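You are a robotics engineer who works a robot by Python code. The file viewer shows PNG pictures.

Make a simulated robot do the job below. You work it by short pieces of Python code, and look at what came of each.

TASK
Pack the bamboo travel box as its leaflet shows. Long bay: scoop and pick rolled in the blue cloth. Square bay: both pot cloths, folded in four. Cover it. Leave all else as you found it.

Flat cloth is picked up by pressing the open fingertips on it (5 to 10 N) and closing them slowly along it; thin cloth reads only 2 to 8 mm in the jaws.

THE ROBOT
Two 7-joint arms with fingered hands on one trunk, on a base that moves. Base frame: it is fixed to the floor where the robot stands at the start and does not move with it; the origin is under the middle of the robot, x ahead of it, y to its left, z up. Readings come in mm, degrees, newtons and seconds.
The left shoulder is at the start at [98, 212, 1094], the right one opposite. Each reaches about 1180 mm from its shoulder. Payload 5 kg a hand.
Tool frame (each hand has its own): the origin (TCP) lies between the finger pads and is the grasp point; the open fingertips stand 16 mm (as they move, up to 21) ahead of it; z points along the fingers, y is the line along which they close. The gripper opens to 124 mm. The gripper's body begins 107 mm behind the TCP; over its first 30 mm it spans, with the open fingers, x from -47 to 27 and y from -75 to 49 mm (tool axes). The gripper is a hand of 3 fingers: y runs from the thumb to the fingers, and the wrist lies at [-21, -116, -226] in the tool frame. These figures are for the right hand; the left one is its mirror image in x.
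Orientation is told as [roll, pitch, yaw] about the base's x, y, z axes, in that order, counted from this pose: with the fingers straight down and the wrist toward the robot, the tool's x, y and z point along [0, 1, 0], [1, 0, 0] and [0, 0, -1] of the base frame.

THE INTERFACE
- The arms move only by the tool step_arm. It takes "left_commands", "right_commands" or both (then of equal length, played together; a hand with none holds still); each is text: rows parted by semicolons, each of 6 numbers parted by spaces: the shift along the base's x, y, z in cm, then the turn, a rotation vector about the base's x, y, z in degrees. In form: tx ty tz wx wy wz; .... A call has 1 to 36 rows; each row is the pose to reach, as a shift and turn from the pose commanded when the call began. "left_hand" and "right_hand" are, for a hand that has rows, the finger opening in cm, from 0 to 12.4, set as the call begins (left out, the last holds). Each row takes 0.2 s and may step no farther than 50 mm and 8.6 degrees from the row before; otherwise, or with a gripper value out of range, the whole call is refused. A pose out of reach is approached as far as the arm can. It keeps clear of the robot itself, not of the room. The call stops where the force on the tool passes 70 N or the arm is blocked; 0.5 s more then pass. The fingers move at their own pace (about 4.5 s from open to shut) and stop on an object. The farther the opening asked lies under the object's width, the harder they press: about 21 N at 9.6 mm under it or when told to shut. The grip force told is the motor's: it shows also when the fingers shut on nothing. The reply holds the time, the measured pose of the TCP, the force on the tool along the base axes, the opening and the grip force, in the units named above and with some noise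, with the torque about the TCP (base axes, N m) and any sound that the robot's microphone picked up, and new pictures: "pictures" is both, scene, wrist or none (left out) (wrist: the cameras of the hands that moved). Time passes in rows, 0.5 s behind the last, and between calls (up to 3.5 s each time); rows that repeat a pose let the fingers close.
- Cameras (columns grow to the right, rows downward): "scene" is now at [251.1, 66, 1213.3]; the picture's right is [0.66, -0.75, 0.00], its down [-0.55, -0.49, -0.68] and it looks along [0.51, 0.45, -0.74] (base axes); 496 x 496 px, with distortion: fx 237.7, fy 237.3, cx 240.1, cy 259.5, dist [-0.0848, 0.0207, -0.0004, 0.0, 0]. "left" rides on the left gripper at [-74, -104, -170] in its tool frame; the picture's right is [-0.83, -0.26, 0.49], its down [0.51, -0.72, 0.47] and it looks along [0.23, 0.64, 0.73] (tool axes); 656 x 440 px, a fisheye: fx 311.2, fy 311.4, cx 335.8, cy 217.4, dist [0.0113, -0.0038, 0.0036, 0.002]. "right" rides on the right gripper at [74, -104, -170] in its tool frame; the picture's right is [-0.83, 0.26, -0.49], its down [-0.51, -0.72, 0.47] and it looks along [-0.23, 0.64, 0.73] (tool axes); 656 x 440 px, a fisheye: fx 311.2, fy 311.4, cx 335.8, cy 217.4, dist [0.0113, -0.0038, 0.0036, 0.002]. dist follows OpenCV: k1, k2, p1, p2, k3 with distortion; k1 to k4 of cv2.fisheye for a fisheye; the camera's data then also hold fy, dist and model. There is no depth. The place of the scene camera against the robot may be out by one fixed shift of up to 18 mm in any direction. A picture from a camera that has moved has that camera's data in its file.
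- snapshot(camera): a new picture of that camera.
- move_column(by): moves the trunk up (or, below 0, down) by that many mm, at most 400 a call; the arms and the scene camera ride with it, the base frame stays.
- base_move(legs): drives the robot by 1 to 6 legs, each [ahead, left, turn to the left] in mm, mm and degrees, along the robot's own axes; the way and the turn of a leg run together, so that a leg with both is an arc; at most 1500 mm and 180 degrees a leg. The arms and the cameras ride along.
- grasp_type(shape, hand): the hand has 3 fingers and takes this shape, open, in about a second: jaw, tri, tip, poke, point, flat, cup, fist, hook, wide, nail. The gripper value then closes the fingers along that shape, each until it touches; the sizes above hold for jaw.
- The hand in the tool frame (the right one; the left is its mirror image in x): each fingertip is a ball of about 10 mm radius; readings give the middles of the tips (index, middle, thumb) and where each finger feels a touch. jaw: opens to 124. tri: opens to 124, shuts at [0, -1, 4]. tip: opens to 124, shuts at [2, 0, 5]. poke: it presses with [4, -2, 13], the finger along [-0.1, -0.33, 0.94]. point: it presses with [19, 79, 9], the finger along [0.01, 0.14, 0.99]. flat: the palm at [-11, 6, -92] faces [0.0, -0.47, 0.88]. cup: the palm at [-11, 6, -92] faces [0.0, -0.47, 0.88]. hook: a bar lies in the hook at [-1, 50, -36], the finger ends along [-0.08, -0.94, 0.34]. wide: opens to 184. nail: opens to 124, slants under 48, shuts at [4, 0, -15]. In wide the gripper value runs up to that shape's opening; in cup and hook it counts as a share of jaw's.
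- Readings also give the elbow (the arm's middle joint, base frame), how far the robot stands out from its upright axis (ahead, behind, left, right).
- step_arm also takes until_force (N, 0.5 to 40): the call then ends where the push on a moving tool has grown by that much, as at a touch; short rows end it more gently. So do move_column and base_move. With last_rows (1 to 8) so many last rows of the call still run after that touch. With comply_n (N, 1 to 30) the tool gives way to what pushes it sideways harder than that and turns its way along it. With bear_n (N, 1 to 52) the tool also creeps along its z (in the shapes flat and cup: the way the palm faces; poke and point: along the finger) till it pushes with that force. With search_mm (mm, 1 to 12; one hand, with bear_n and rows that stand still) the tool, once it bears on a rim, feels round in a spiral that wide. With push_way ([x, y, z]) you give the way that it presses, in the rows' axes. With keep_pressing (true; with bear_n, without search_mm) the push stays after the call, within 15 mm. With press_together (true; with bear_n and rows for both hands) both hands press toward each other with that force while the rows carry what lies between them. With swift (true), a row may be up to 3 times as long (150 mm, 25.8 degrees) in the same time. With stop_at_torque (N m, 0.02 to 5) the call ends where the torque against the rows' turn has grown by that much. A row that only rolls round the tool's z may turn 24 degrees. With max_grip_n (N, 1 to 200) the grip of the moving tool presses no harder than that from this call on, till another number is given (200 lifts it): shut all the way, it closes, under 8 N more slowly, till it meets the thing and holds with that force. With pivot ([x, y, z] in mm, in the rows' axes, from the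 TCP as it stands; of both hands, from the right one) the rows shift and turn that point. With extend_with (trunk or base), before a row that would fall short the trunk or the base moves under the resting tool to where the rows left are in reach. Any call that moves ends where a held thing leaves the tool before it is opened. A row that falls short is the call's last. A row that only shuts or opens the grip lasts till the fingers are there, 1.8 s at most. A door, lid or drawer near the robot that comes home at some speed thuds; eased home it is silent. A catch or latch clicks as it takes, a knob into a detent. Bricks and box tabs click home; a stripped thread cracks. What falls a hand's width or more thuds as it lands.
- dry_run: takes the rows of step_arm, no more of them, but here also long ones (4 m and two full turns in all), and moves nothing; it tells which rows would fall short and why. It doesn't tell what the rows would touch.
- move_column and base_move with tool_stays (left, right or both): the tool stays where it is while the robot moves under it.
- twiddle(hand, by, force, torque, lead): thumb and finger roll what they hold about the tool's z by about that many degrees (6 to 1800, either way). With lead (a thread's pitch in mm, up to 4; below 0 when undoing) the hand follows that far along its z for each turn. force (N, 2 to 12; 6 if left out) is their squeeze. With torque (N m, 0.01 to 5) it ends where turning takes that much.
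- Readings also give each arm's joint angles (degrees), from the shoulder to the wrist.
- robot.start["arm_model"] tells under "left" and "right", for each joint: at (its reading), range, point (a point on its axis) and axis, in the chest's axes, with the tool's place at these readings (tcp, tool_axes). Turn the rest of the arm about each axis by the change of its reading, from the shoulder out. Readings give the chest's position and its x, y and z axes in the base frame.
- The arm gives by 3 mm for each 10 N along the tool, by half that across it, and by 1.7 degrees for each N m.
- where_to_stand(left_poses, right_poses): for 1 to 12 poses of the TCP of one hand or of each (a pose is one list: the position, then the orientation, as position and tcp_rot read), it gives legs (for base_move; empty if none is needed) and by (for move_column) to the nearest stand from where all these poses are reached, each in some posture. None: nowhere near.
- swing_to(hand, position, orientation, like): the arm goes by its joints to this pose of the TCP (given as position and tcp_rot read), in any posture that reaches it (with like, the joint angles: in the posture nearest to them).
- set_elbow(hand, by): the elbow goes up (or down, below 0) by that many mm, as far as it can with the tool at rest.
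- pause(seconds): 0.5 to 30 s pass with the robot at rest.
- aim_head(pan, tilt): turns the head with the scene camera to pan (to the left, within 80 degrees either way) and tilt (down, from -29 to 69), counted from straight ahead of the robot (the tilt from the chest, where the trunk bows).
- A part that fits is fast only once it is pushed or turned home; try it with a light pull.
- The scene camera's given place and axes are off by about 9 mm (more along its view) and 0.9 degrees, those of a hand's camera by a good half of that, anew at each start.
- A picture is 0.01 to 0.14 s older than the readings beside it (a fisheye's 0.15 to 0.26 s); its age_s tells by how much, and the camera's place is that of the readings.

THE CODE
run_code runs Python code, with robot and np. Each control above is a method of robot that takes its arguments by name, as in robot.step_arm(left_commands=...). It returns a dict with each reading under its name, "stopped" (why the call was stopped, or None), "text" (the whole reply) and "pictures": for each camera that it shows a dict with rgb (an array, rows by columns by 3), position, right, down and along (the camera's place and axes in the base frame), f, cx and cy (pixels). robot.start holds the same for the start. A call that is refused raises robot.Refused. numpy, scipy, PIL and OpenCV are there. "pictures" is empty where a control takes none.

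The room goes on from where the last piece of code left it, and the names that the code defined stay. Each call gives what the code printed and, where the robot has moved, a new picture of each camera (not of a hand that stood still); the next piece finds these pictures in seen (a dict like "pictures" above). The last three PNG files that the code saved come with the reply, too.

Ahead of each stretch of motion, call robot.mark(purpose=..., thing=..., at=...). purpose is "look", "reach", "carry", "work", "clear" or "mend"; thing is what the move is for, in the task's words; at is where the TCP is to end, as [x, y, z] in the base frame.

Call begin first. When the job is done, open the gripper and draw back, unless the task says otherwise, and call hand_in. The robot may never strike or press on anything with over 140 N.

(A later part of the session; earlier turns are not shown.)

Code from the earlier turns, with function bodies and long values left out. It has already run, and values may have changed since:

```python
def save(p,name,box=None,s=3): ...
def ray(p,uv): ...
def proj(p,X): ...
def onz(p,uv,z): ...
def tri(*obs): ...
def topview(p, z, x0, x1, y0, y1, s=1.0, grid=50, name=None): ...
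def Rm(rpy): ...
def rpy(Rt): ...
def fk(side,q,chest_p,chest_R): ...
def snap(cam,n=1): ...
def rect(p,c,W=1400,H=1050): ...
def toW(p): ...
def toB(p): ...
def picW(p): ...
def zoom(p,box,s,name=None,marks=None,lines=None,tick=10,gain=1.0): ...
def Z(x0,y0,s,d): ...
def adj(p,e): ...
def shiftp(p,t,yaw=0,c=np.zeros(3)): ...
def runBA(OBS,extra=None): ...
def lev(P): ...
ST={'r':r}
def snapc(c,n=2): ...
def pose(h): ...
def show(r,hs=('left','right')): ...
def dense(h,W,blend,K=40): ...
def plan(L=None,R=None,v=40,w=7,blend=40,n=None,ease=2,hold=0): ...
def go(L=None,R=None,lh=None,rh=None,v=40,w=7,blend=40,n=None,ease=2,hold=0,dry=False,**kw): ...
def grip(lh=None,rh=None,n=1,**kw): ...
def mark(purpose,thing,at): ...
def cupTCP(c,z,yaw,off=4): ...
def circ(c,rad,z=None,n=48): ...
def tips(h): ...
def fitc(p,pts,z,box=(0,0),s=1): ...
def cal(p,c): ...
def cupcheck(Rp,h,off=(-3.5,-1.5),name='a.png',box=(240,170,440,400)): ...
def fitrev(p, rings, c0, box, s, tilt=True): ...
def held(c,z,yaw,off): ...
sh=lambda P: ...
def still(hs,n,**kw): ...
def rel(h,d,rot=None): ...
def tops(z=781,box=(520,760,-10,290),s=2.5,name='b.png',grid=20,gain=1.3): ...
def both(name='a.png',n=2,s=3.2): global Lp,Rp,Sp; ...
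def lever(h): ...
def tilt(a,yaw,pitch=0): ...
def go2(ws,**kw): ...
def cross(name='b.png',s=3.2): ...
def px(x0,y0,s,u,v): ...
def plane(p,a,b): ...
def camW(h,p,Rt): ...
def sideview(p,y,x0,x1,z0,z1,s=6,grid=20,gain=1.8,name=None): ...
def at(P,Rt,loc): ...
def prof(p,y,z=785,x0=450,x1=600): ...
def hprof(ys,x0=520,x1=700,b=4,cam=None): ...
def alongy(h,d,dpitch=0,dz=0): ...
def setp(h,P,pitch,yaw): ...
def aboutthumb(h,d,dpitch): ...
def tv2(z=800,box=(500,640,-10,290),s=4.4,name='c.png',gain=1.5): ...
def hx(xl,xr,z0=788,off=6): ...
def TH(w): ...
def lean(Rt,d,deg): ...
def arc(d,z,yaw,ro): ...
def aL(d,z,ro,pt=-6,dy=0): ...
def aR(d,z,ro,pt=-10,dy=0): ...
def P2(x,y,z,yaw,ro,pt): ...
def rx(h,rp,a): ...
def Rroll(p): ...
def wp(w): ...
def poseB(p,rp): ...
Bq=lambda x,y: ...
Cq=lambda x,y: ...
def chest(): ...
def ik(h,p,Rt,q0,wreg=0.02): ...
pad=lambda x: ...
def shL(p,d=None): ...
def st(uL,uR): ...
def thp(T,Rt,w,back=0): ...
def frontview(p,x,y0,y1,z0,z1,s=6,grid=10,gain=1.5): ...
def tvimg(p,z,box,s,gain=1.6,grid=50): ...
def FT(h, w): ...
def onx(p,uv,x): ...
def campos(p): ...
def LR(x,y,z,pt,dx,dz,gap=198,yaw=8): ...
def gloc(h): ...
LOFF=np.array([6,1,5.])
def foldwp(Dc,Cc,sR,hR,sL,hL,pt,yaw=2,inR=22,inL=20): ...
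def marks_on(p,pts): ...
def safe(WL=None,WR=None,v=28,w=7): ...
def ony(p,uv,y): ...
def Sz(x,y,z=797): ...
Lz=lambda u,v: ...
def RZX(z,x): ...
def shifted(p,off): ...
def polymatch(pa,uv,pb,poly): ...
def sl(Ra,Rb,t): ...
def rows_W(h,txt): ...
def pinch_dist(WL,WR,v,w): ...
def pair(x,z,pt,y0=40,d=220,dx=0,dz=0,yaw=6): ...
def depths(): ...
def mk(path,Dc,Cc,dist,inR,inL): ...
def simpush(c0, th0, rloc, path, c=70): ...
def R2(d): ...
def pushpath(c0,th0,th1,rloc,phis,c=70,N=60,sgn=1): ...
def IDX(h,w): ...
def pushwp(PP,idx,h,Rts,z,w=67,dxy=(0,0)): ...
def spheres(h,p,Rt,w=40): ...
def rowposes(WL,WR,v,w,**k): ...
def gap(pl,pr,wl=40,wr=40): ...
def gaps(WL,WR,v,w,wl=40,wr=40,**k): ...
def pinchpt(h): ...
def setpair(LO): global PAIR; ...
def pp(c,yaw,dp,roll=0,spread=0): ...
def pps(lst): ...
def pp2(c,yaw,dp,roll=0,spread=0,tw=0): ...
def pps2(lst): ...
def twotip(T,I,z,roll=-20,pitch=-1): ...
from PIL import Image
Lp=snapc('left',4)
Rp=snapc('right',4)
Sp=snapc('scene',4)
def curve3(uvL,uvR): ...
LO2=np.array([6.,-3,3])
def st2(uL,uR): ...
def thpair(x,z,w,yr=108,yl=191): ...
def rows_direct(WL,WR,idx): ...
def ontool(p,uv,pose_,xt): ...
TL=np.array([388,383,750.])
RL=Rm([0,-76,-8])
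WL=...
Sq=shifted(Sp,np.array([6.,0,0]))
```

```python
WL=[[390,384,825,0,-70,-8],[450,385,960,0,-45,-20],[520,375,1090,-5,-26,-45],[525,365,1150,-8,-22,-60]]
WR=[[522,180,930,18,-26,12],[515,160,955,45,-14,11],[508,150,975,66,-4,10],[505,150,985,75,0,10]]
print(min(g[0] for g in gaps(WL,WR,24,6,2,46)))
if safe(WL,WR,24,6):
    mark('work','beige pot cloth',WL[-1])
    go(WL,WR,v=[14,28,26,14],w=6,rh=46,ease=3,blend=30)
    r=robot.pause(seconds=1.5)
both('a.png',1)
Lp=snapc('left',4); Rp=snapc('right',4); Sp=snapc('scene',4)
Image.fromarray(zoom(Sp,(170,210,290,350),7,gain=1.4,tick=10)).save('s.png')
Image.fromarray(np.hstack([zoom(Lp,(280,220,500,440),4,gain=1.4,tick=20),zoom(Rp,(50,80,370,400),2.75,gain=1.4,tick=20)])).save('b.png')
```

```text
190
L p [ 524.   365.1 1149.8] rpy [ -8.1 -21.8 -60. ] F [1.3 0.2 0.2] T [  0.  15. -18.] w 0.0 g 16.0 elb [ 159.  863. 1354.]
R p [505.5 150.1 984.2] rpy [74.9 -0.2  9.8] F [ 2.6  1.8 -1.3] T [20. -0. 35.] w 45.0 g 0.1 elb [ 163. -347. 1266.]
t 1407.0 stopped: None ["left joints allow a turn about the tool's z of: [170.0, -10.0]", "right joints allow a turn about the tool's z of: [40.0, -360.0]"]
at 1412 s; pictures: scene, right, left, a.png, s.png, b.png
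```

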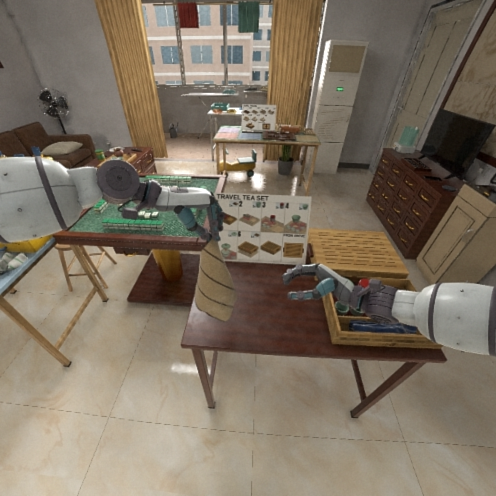

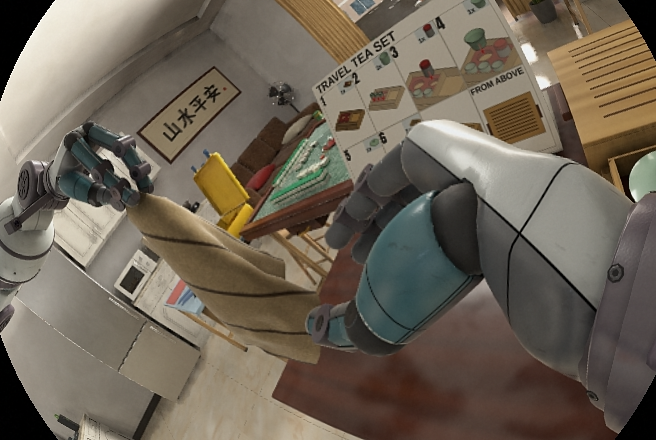

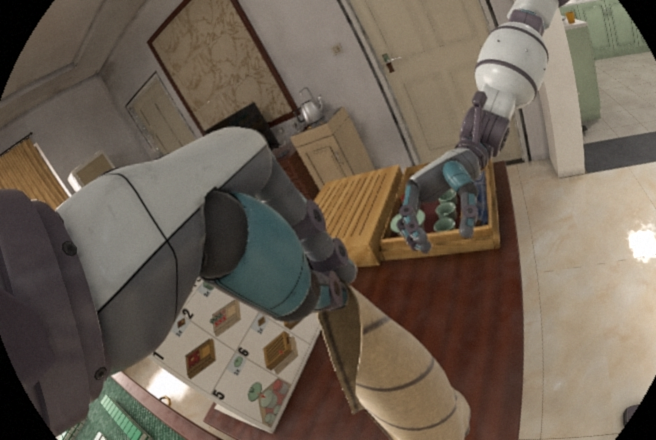

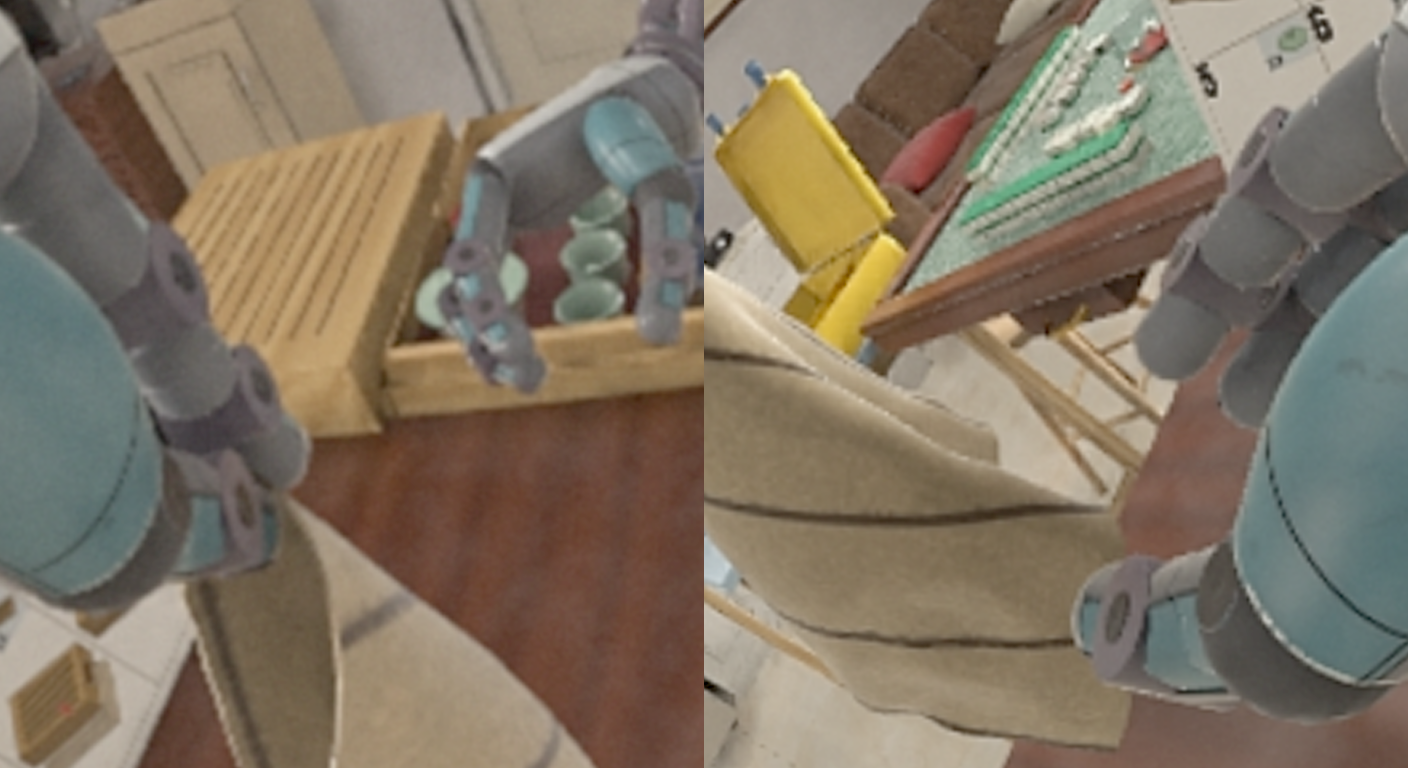

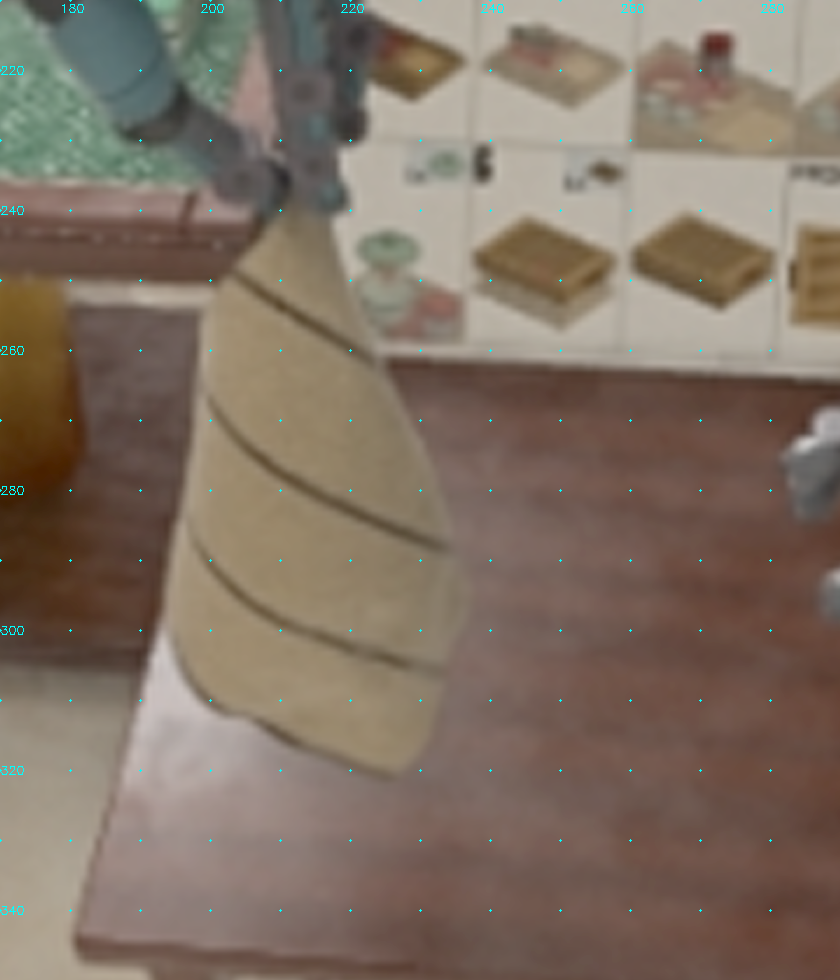

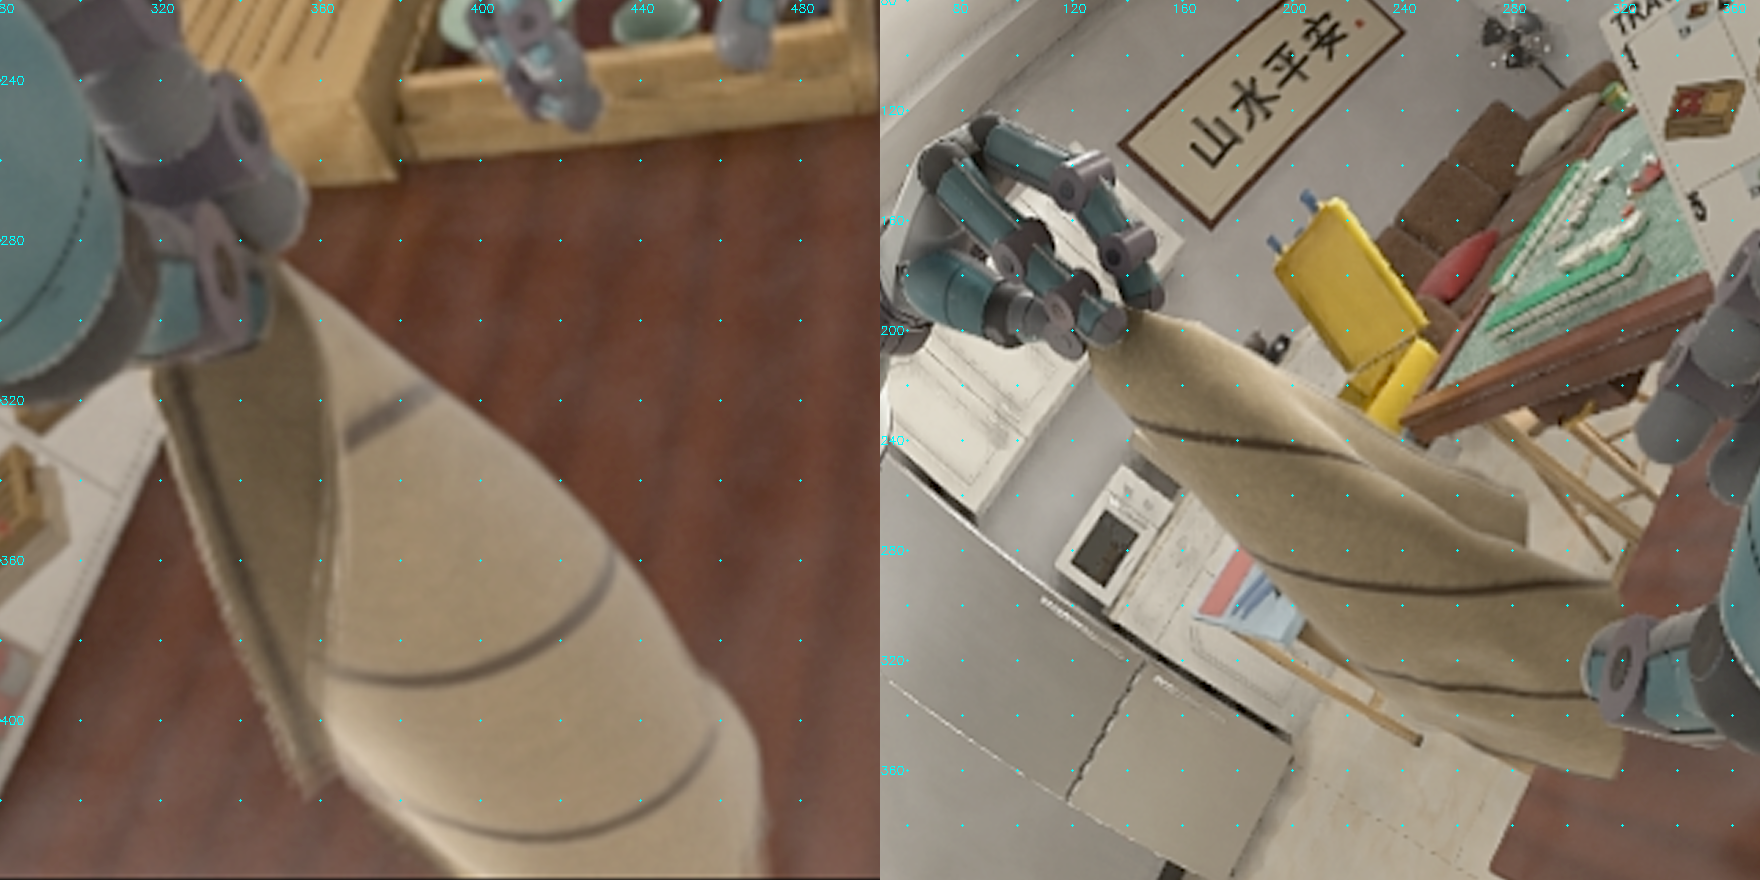

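```python
Sq=shifted(Sp,np.array([6.,0,0]))
print('D',st((357,420),(284,262)))
print('s2 end',st((366,331),(143,235)))
print('C',tri((Rp,(317,363)),(Sq,(227,321))))
print('left sil',[onx(Sq,uv,520).round(0) for uv in [(199,256),(197,280),(194,300),(200,310)]])
print('right sil',[onx(Sq,uv,520).round(0) for uv in [(224,262),(234,285),(237,295)]])
print([onz(shL(Lp),(360,385),z).round(0) for z in (1060,1040,1020,1000)])
print(pinchpt('left'),ST['r']['left_joint angles'])
Image.fromarray(zoom(Rp,(110,190,340,380),4.6,gain=1.3,tick=10)).save('b.png')
```

```text
D (array([588.9, 400.6, 914.4]), array([1.3, 1.3]))
s2 end (array([ 494.6,  383.9, 1107.4]), array([3., 3.]))
C (array([471.4, 336.7, 828.7]), array([0.4, 0.4]))
left sil [array([ 520.,  415., 1072.]), array([520., 433., 971.]), array([520., 455., 868.]), array([520., 441., 812.])]
right sil [array([ 520.,  344., 1055.]), array([520., 316., 959.]), array([520., 307., 911.])]
[array([ 516.,  405., 1060.]), array([ 528.,  398., 1040.]), array([ 539.,  391., 1020.]), array([ 551.,  383., 1000.])]
[ 525.4  368.  1144.2] [95.0, 60.4, -93.0, 109.5, 118.5, -31.0, -29.5]
at 1412 s; pictures: b.png
```

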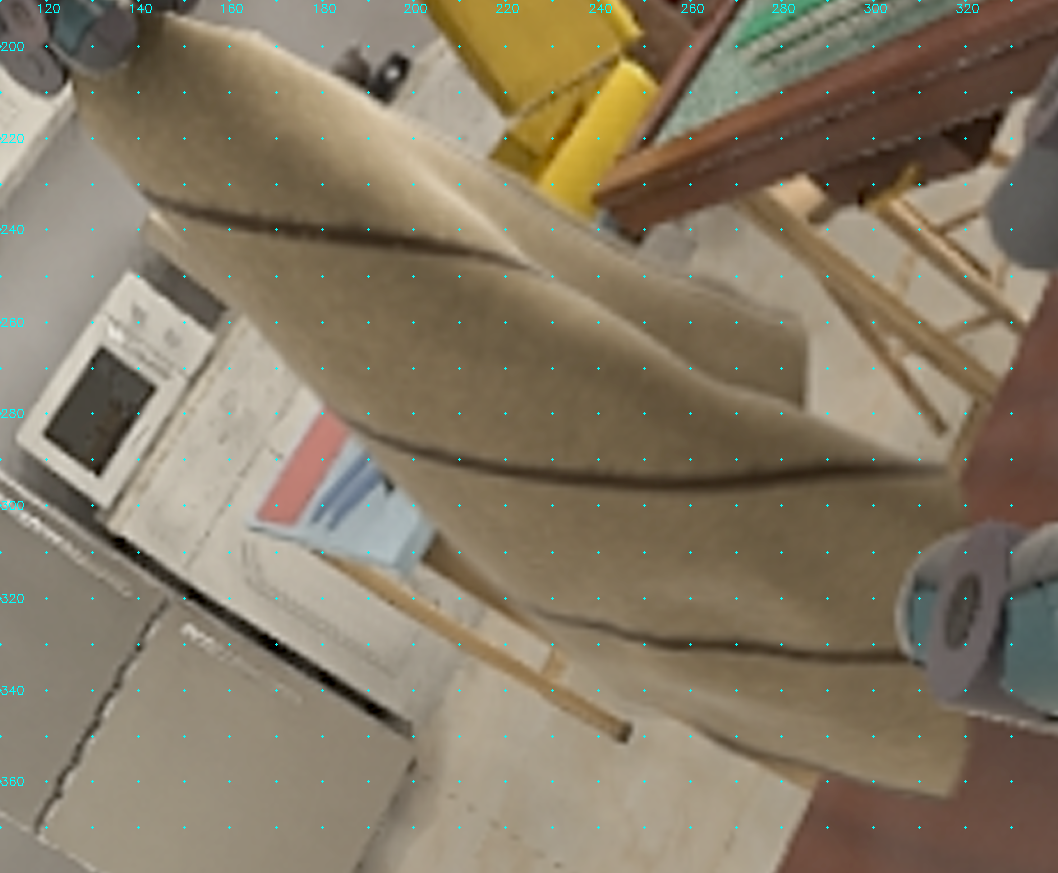

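```python
def match(pa,uvs,pb,curve):
    curve=np.array(curve,float); t=np.linspace(0,len(curve)-1,150); RR_=np.stack([np.interp(t,np.arange(len(curve)),curve[:,i]) for i in (0,1)],1)
    return [min((tri((pa,u),(pb,v)) for v in RR_),key=lambda z:z[1].sum()) for u in uvs]
Sp=snapc('scene',6); Sq=shifted(Sp,np.array([6.,0,0]))
Image.fromarray(zoom(Sp,(185,275,245,330),16,gain=1.2,tick=10)).save('s.png')
for m in match(Sq,[(203,294),(212,300),(222,303),(232,305.5)],Rp,[(215,319),(224,322),(250,329),(280,332),(305,333),(322,333)]): print('s4',m)
for m in match(Sq,[(208,314),(214,317),(221,319.5),(227,321)],Rp,[(240,340),(262,349),(275,355),(290,359),(317,363)]): print('hem',m)
print(tri((Rp,(316,292)),(Sq,(235,288.5))))
```

```text
s4 (array([463.7, 402.6, 967. ]), array([4.2, 4.2]))
s4 (array([464.8, 377.6, 947.1]), array([0.1, 0.1]))
s4 (array([472.3, 349.2, 925.7]), array([0., 0.]))
s4 (array([487.8, 320.4, 895.6]), array([0., 0.]))
hem (array([457.4, 394.2, 882.9]), array([0.1, 0.1]))
hem (array([458.1, 376.1, 867.3]), array([0., 0.]))
hem (array([463.9, 355.2, 847.3]), array([0.1, 0.1]))
hem (array([470.4, 336.6, 830.9]), array([0., 0.]))
(array([553.2, 316.6, 895.8]), array([5.4, 5.4]))
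at 1412 s; pictures: s.png
```

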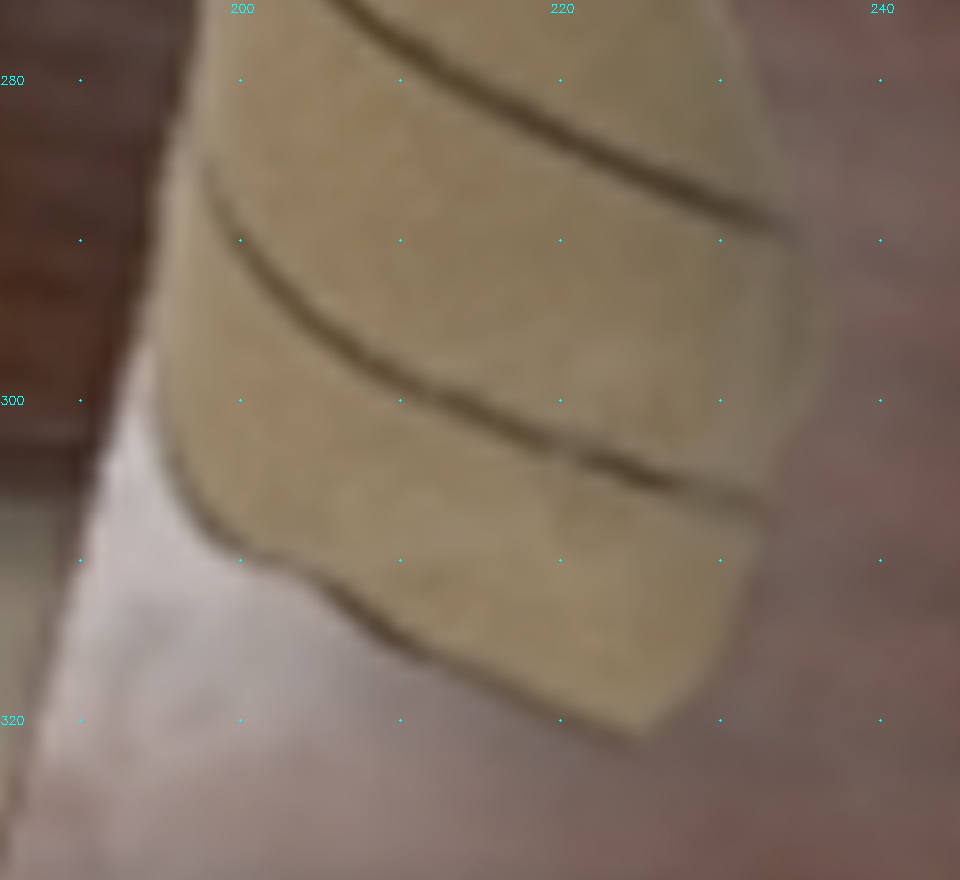

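```python
pl,Rl=pose('left'); Rt=Rm([88,0,26]); PP=np.array([473,342.5,928.])
tgt=at(PP,Rt,(4,0,4))
WL=[(pl+[0,0,75],Rl)]; WR=[(tgt[0]-65*Rt[:,2],Rt)]
if safe(WL,WR,20,5):
    mark('reach','beige pot cloth corner',tgt[0])
    go(WL,WR,v=18,w=5,ease=3)
Rp=snapc('right',3); Sp=snapc('scene',5); Sq=shifted(Sp,np.array([6.,0,0]))
Image.fromarray(np.hstack([zoom(Rp,(170,170,390,390),4,gain=1.4,tick=20,marks=[PP,PP+[-3,-5.5,-22]]),zoom(Sq,(185,245,273,333),10,gain=1.3,tick=10,marks=[PP,PP+[-3,-5.5,-22]])])).save('b.png')
```

```text
L p [ 524.6  365.7 1225. ] rpy [ -8.  -21.8 -60. ] F [1.1 0.3 0.2] T [ -1.  14. -17.] w 0.0 g 16.6 elb [ 158.  864. 1381.]
R p [502.7 280.2 927. ] rpy [87.9  0.2 26.2] F [ 2.9  2.  -0.7] T [18. -5. 48.] w 45.0 g 0.0 elb [ 262. -219. 1197.]
t 1415.0 stopped: None ["left joints allow a turn about the tool's z of: [170.0, -210.0]", "right joints allow a turn about the tool's z of: [50.0, -90.0]"]
at 1416 s; pictures: scene, right, left, b.png
```

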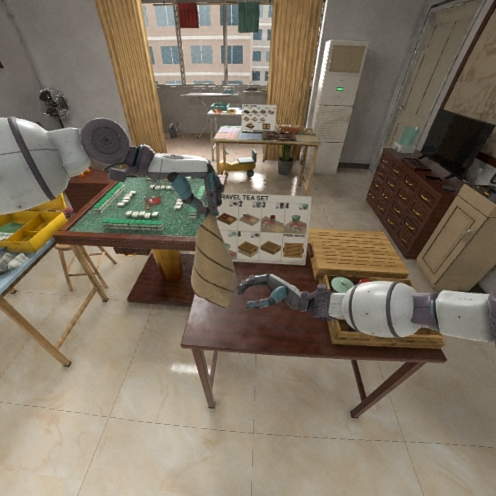

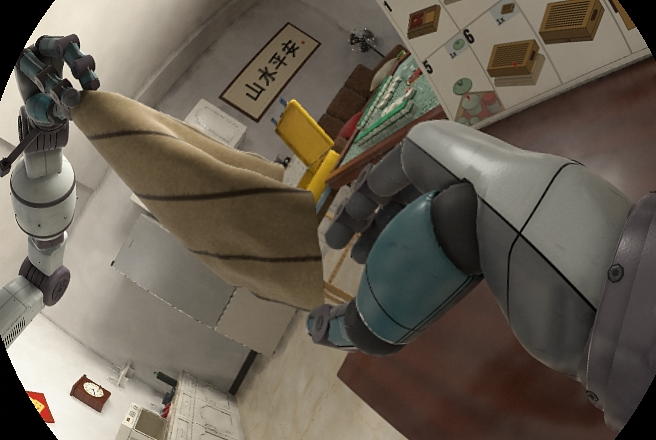

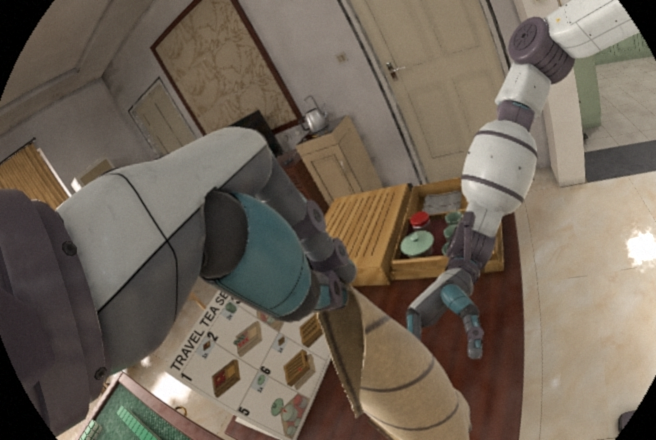

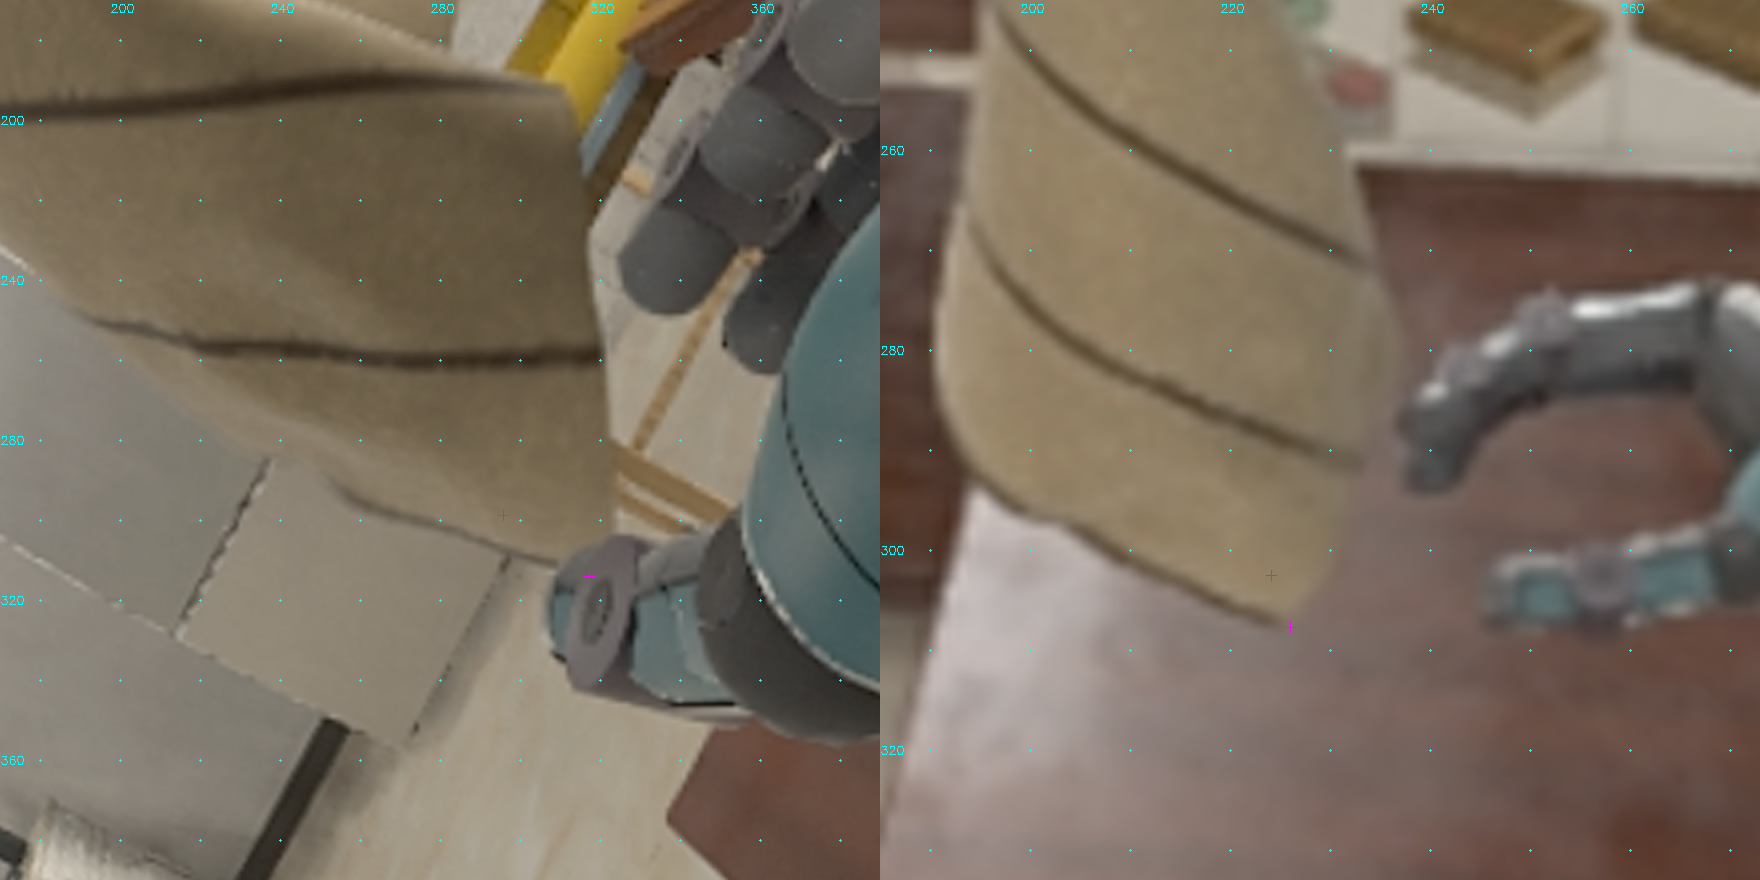

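```python
tgt=at(PP+[3,0,0],Rt,(4,0,4))
if safe(None,[tgt]):
    go(None,[tgt],v=14,rh=38)
    Rp=snapc('right',2); a=zoom(Rp,(220,170,420,370),4,gain=1.4,tick=0)
    Sp=snapc('scene',3); b=zoom(Sp,(190,260,270,340),10,gain=1.3,tick=0)
    Image.fromarray(np.hstack([a,b])).save('b.png')
```

```text
R p [477.8 338.4 923.8] rpy [88.3  0.  26.3] F [ 3.2  1.9 -0.9] T [21. -5. 54.] w 38.1 g 0.0 elb [ 267. -200. 1178.]
t 1417.5 stopped: None ["right joints allow a turn about the tool's z of: [50.0, -100.0]"]
at 1418 s; pictures: scene, right, b.png
```

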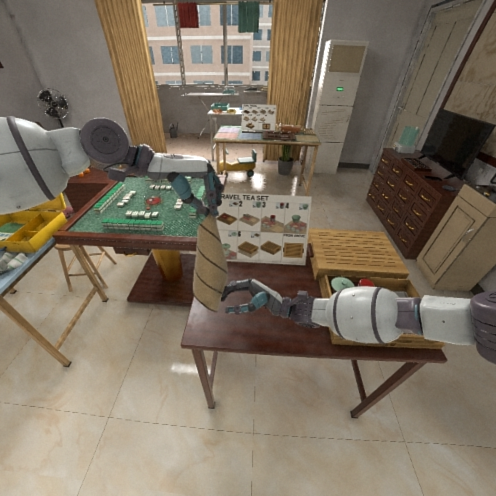

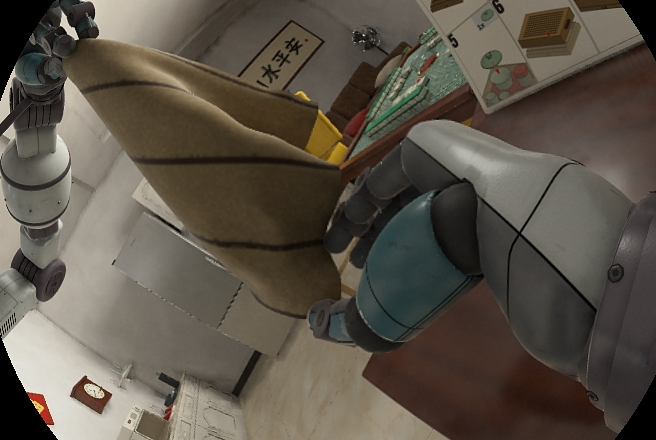

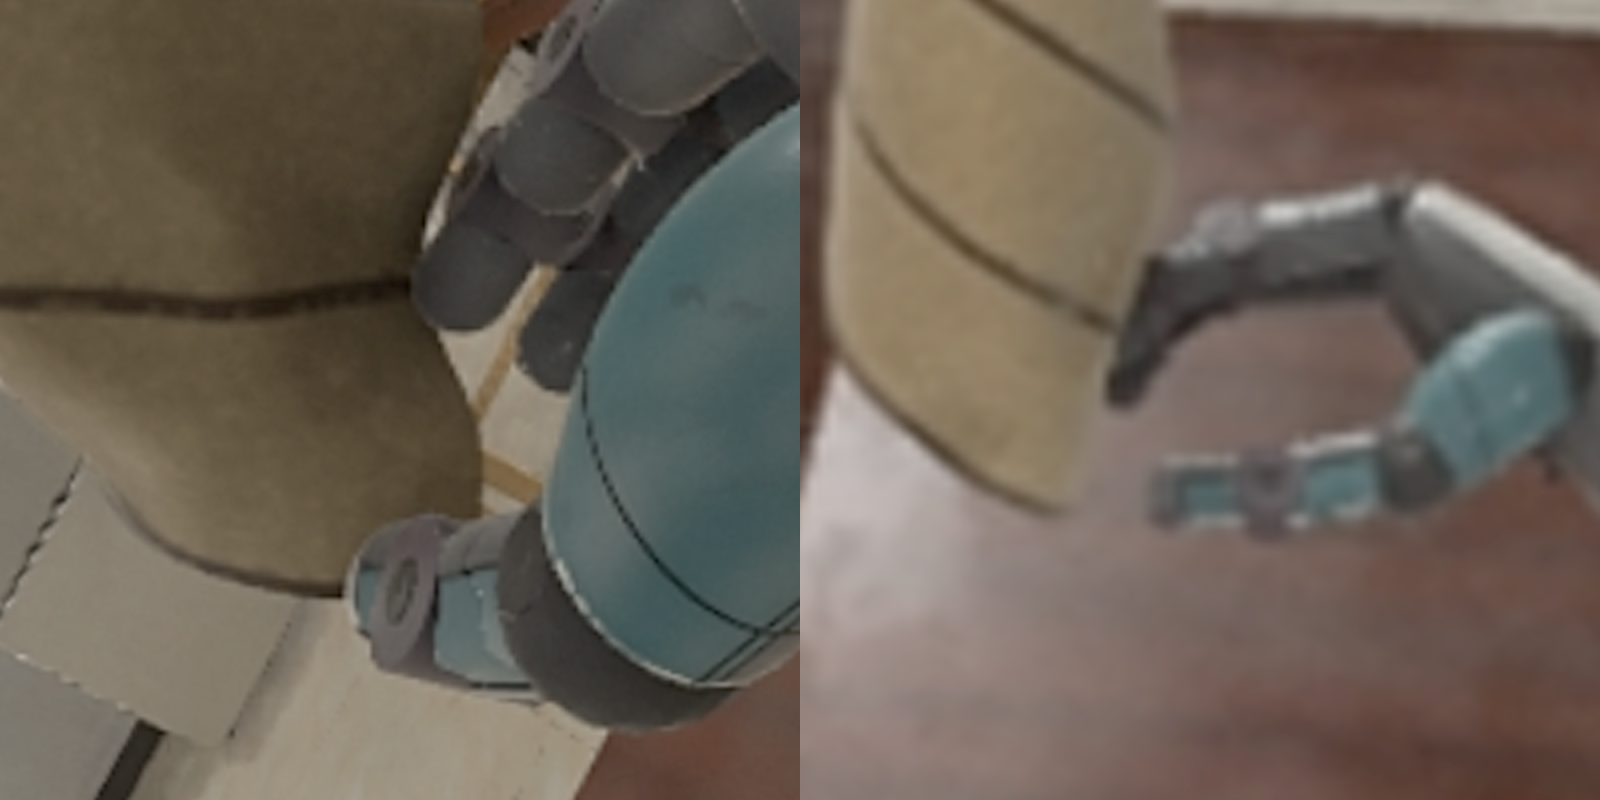

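```python
pr,Rr=pose('right')
go(None,[(pr+6*Rr[:,1]+[0,0,-9],Rr)],rh=64,n=4,hold=4)
Rp=snapc('right',2); a=zoom(Rp,(220,170,420,370),4,gain=1.4,tick=10)
Sp=snapc('scene',3); b=zoom(Sp,(190,260,270,340),10,gain=1.3,tick=10)
Image.fromarray(np.hstack([a,b])).save('b.png')
```

```text
R p [483.4 341.3 915.1] rpy [88.4  0.  26.3] F [ 2.8  1.9 -0.8] T [19. -4. 48.] w 61.8 g 0.1 elb [ 270. -191. 1173.]
t 1420.1 stopped: None ["right joints allow a turn about the tool's z of: [50.0, -90.0]"]
at 1421 s; pictures: scene, right, b.png
```

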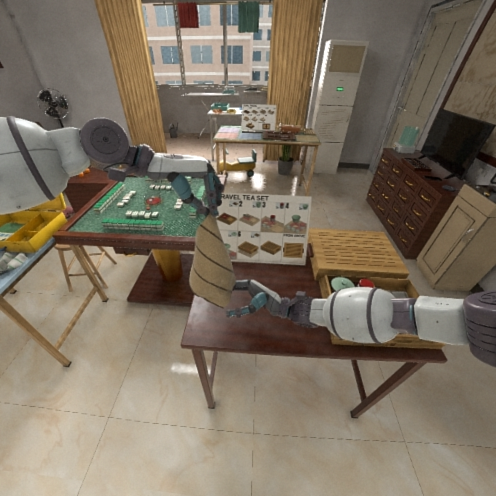

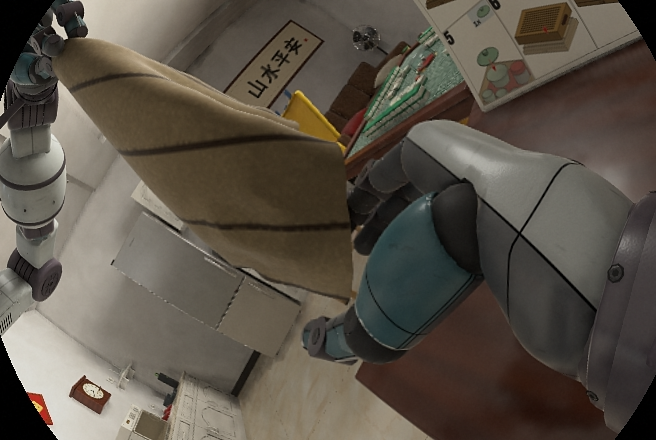

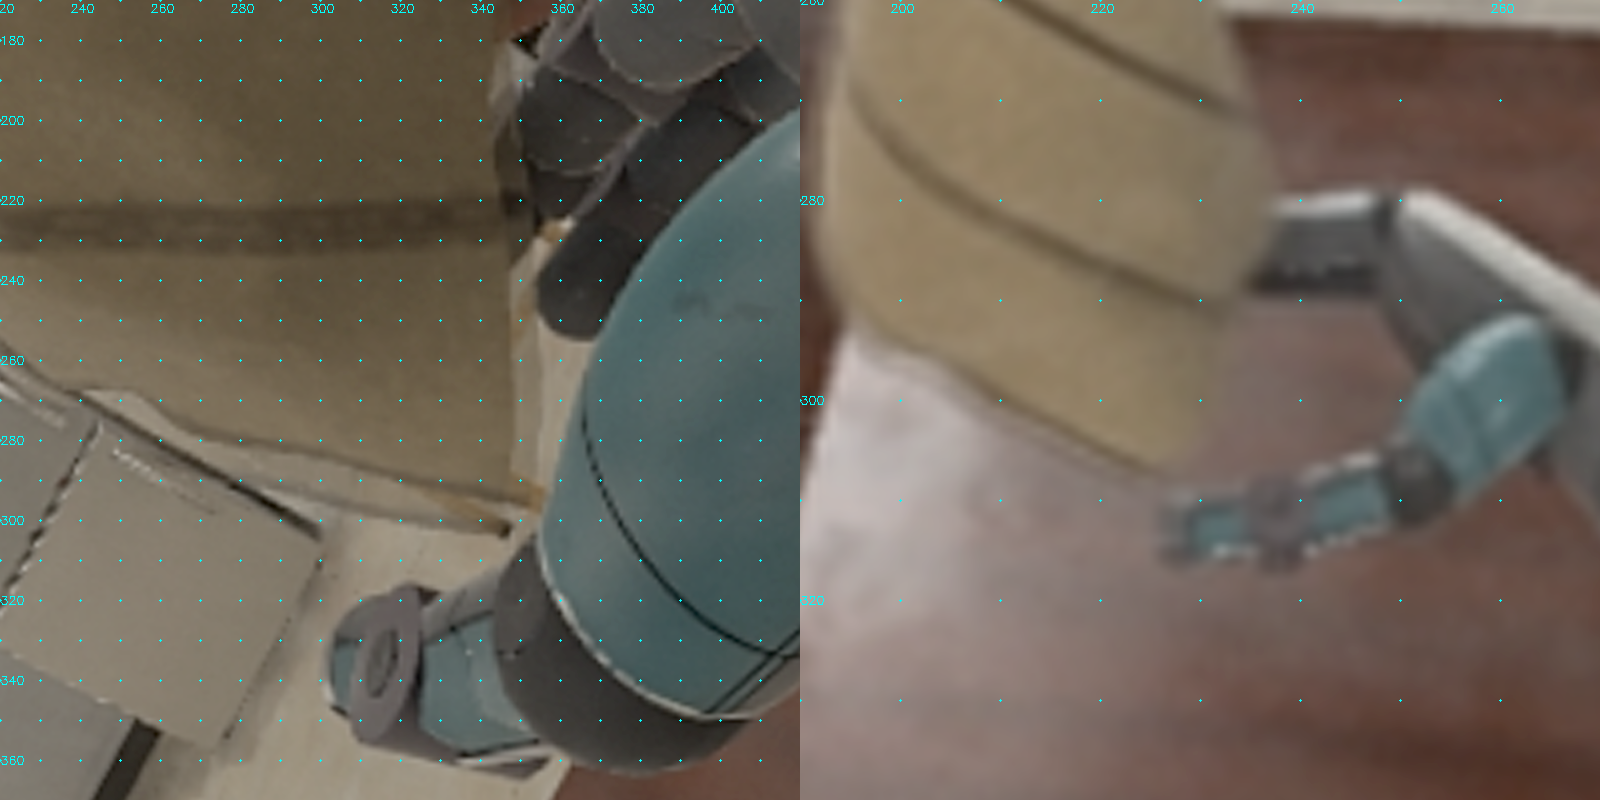

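```python
Rp=snapc('right',1); Sp=snapc('scene',3); Sq=shifted(Sp,np.array([6.,0,0]))
Image.fromarray(np.hstack([zoom(Rp,(280,220,380,320),8,gain=1.4,tick=10,marks=[PP,PP+[-3,-5.5,-22]]),zoom(Sq,(205,280,245,320),20,gain=1.3,tick=10,marks=[PP,PP+[-3,-5.5,-22]])])).save('b.png')
print(tri((Rp,(351,299)),(Sq,(226,307))))
```

```text
(array([473.9, 337.3, 902.5]), array([1.6, 1.6]))
at 1424 s; pictures: b.png
```

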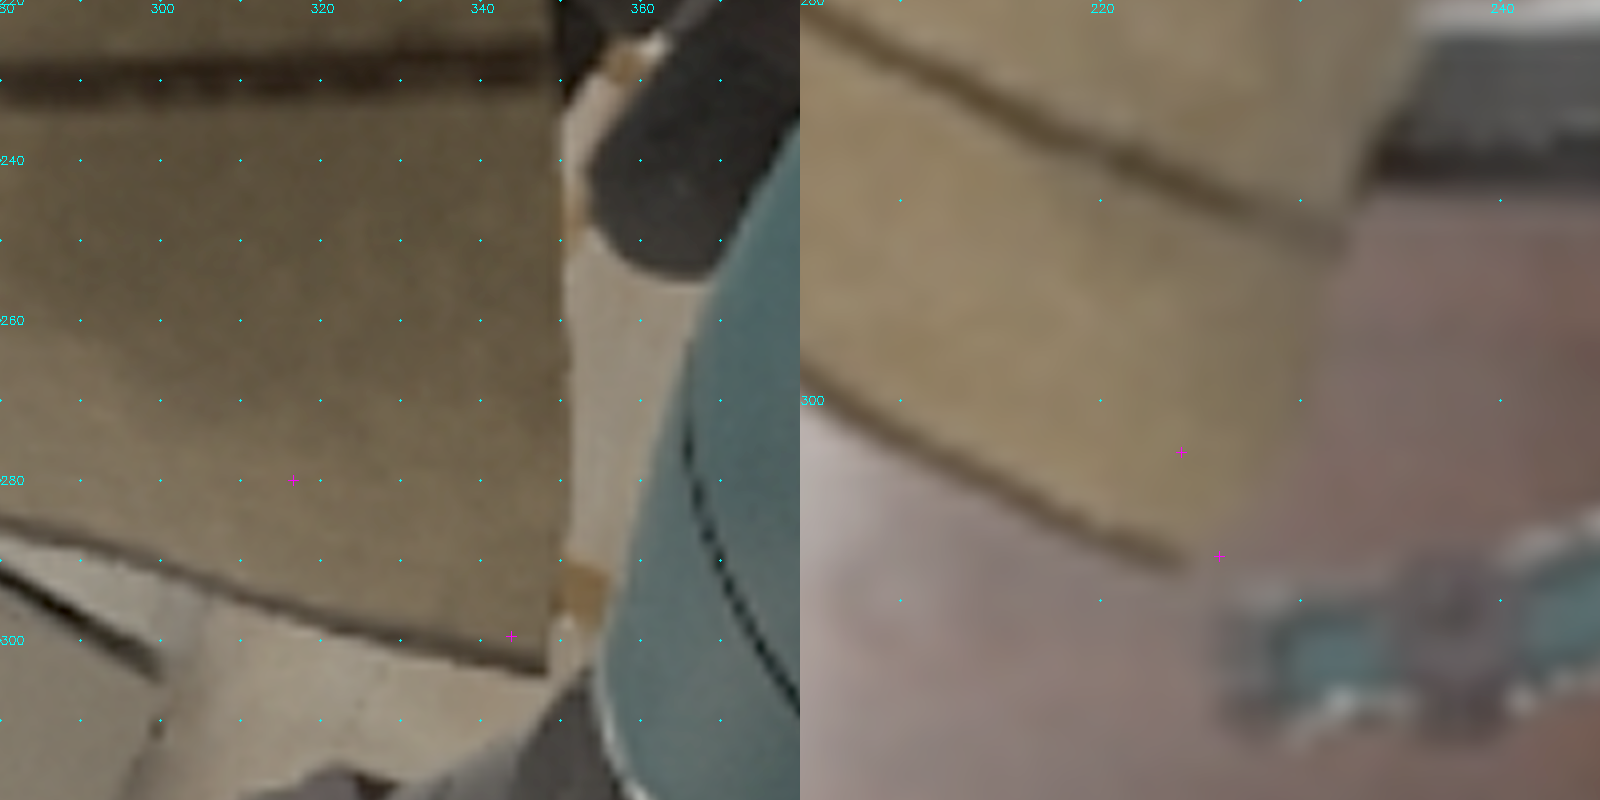

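```python
print(tri((Rp,(348,304)),(Sq,(224.3,308.5))))
tgt=at((472,347,922),Rt,(4,0,4))
mark('work','beige pot cloth corner',tgt[0])
go(None,[tgt],n=5,hold=8,rh=0,max_grip_n=16)
Rp=snapc('right',2); a=zoom(Rp,(220,170,420,370),4,gain=1.4,tick=0)
Sp=snapc('scene',3); b=zoom(Sp,(190,260,270,340),10,gain=1.3,tick=0)
Image.fromarray(np.hstack([a,b])).save('b.png')
```

```text
(array([469.8, 342.3, 900.2]), array([1.2, 1.2]))
R p [473.4 343.2 918.2] rpy [87.9  0.2 25.8] F [ 2.9  2.1 -0.7] T [18. -4. 49.] w 0.0 g 16.0 elb [ 264. -199. 1173.]
t 1426.8 stopped: None ["right joints allow a turn about the tool's z of: [50.0, -100.0]"]
at 1427 s; pictures: scene, right, b.png
```

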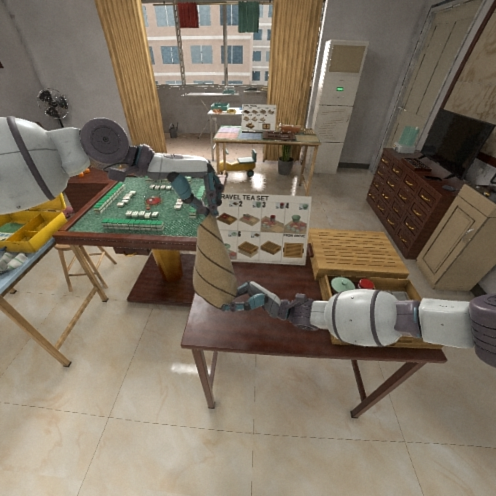

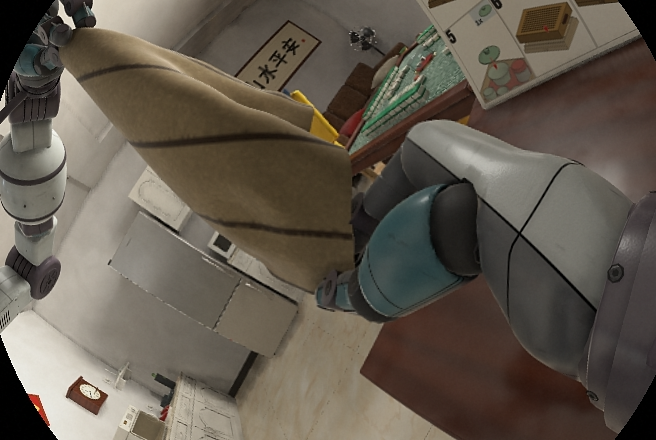

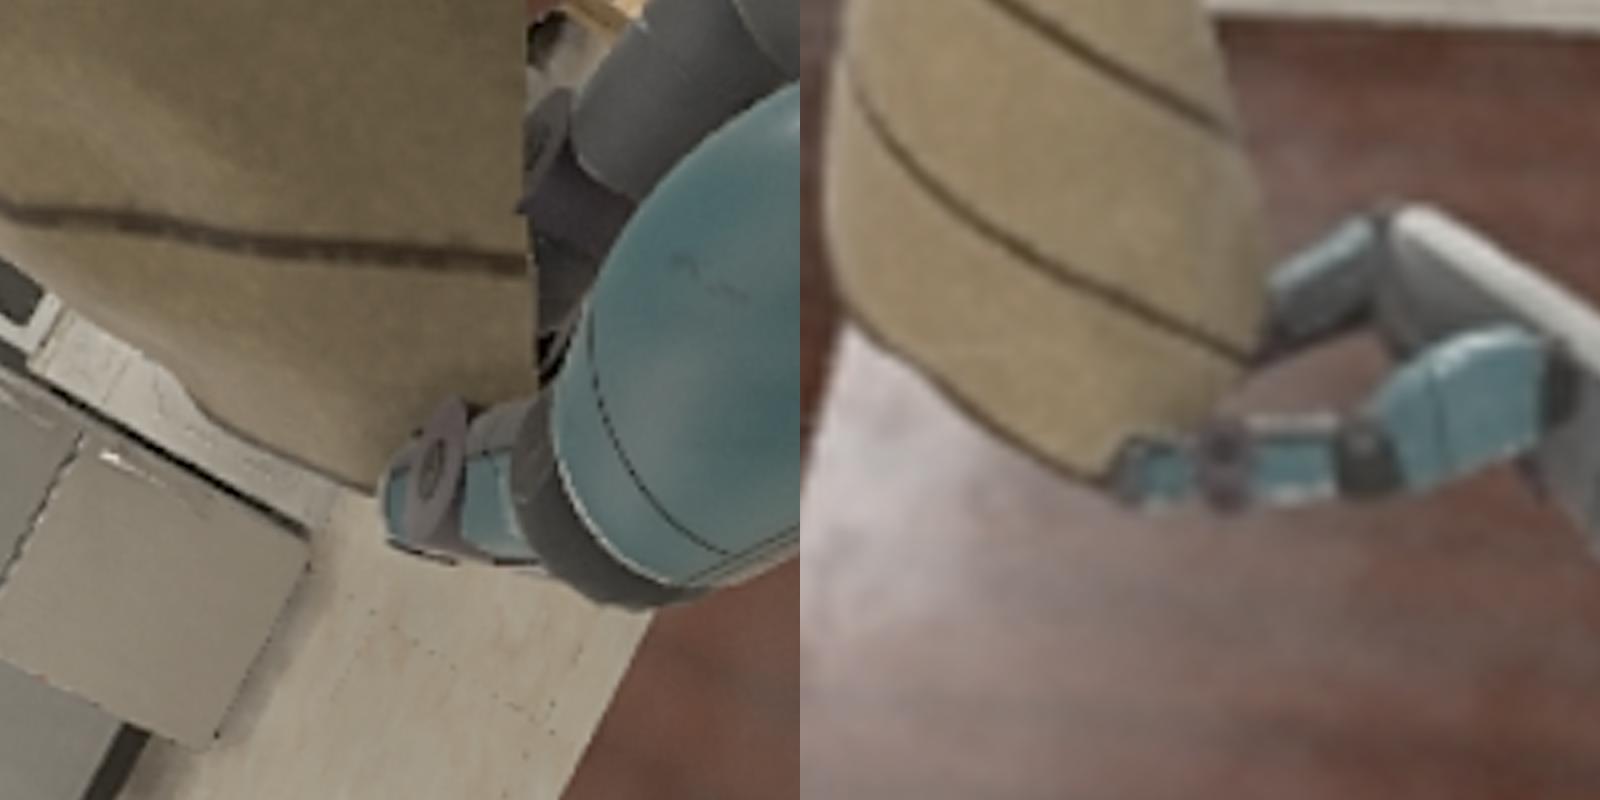

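```python
WL=[[524,425,1170,-20,-16,-48],[515,450,1080,-45,-8,-28],[505,425,985,-68,0,-12]]
WR=[[485,270,975,65,-6,24],[500,225,1070,36,-16,24],[508,230,1150,12,-22,30]]
print(min(g[0] for g in gaps(WL,WR,26,7,2,2)))
res=rowposes(WL,WR,26,7)
print([round(np.linalg.norm(a[0]-LOFF-b[0])) for a,b in zip(res['left'],res['right'])])
if safe(WL,WR,26,7):
    mark('work','beige pot cloth',WR[-1])
    go(WL,WR,v=26,w=7)
Lp=snapc('left',1); Rp=snapc('right',1); Sp=snapc('scene',2)
Image.fromarray(zoom(Sp,(160,200,300,340),6.5,gain=1.4,tick=0)).save('s.png')
```

```text
167
[299, 280, 261, 245, 232, 220, 213, 212, 214, 218, 225, 238, 252, 258]
L p [504.8 425.1 984.5] rpy [-67.8  -0.1 -12. ] F [2.1 0.3 0.6] T [ -1.   9. -40.] w 0.0 g 16.0 elb [  76.  872. 1201.]
R p [ 507.9  230.  1149.9] rpy [ 12.1 -22.2  30. ] F [ 1.4  0.4 -1.1] T [ 5.  9. 12.] w 0.0 g 16.4 elb [ 219. -307. 1460.]
t 1430.4 stopped: None ["left joints allow a turn about the tool's z of: [160.0, -190.0]", "right joints allow a turn about the tool's z of: [120.0, -360.0]"]
at 1431 s; pictures: scene, right, left, s.png
```

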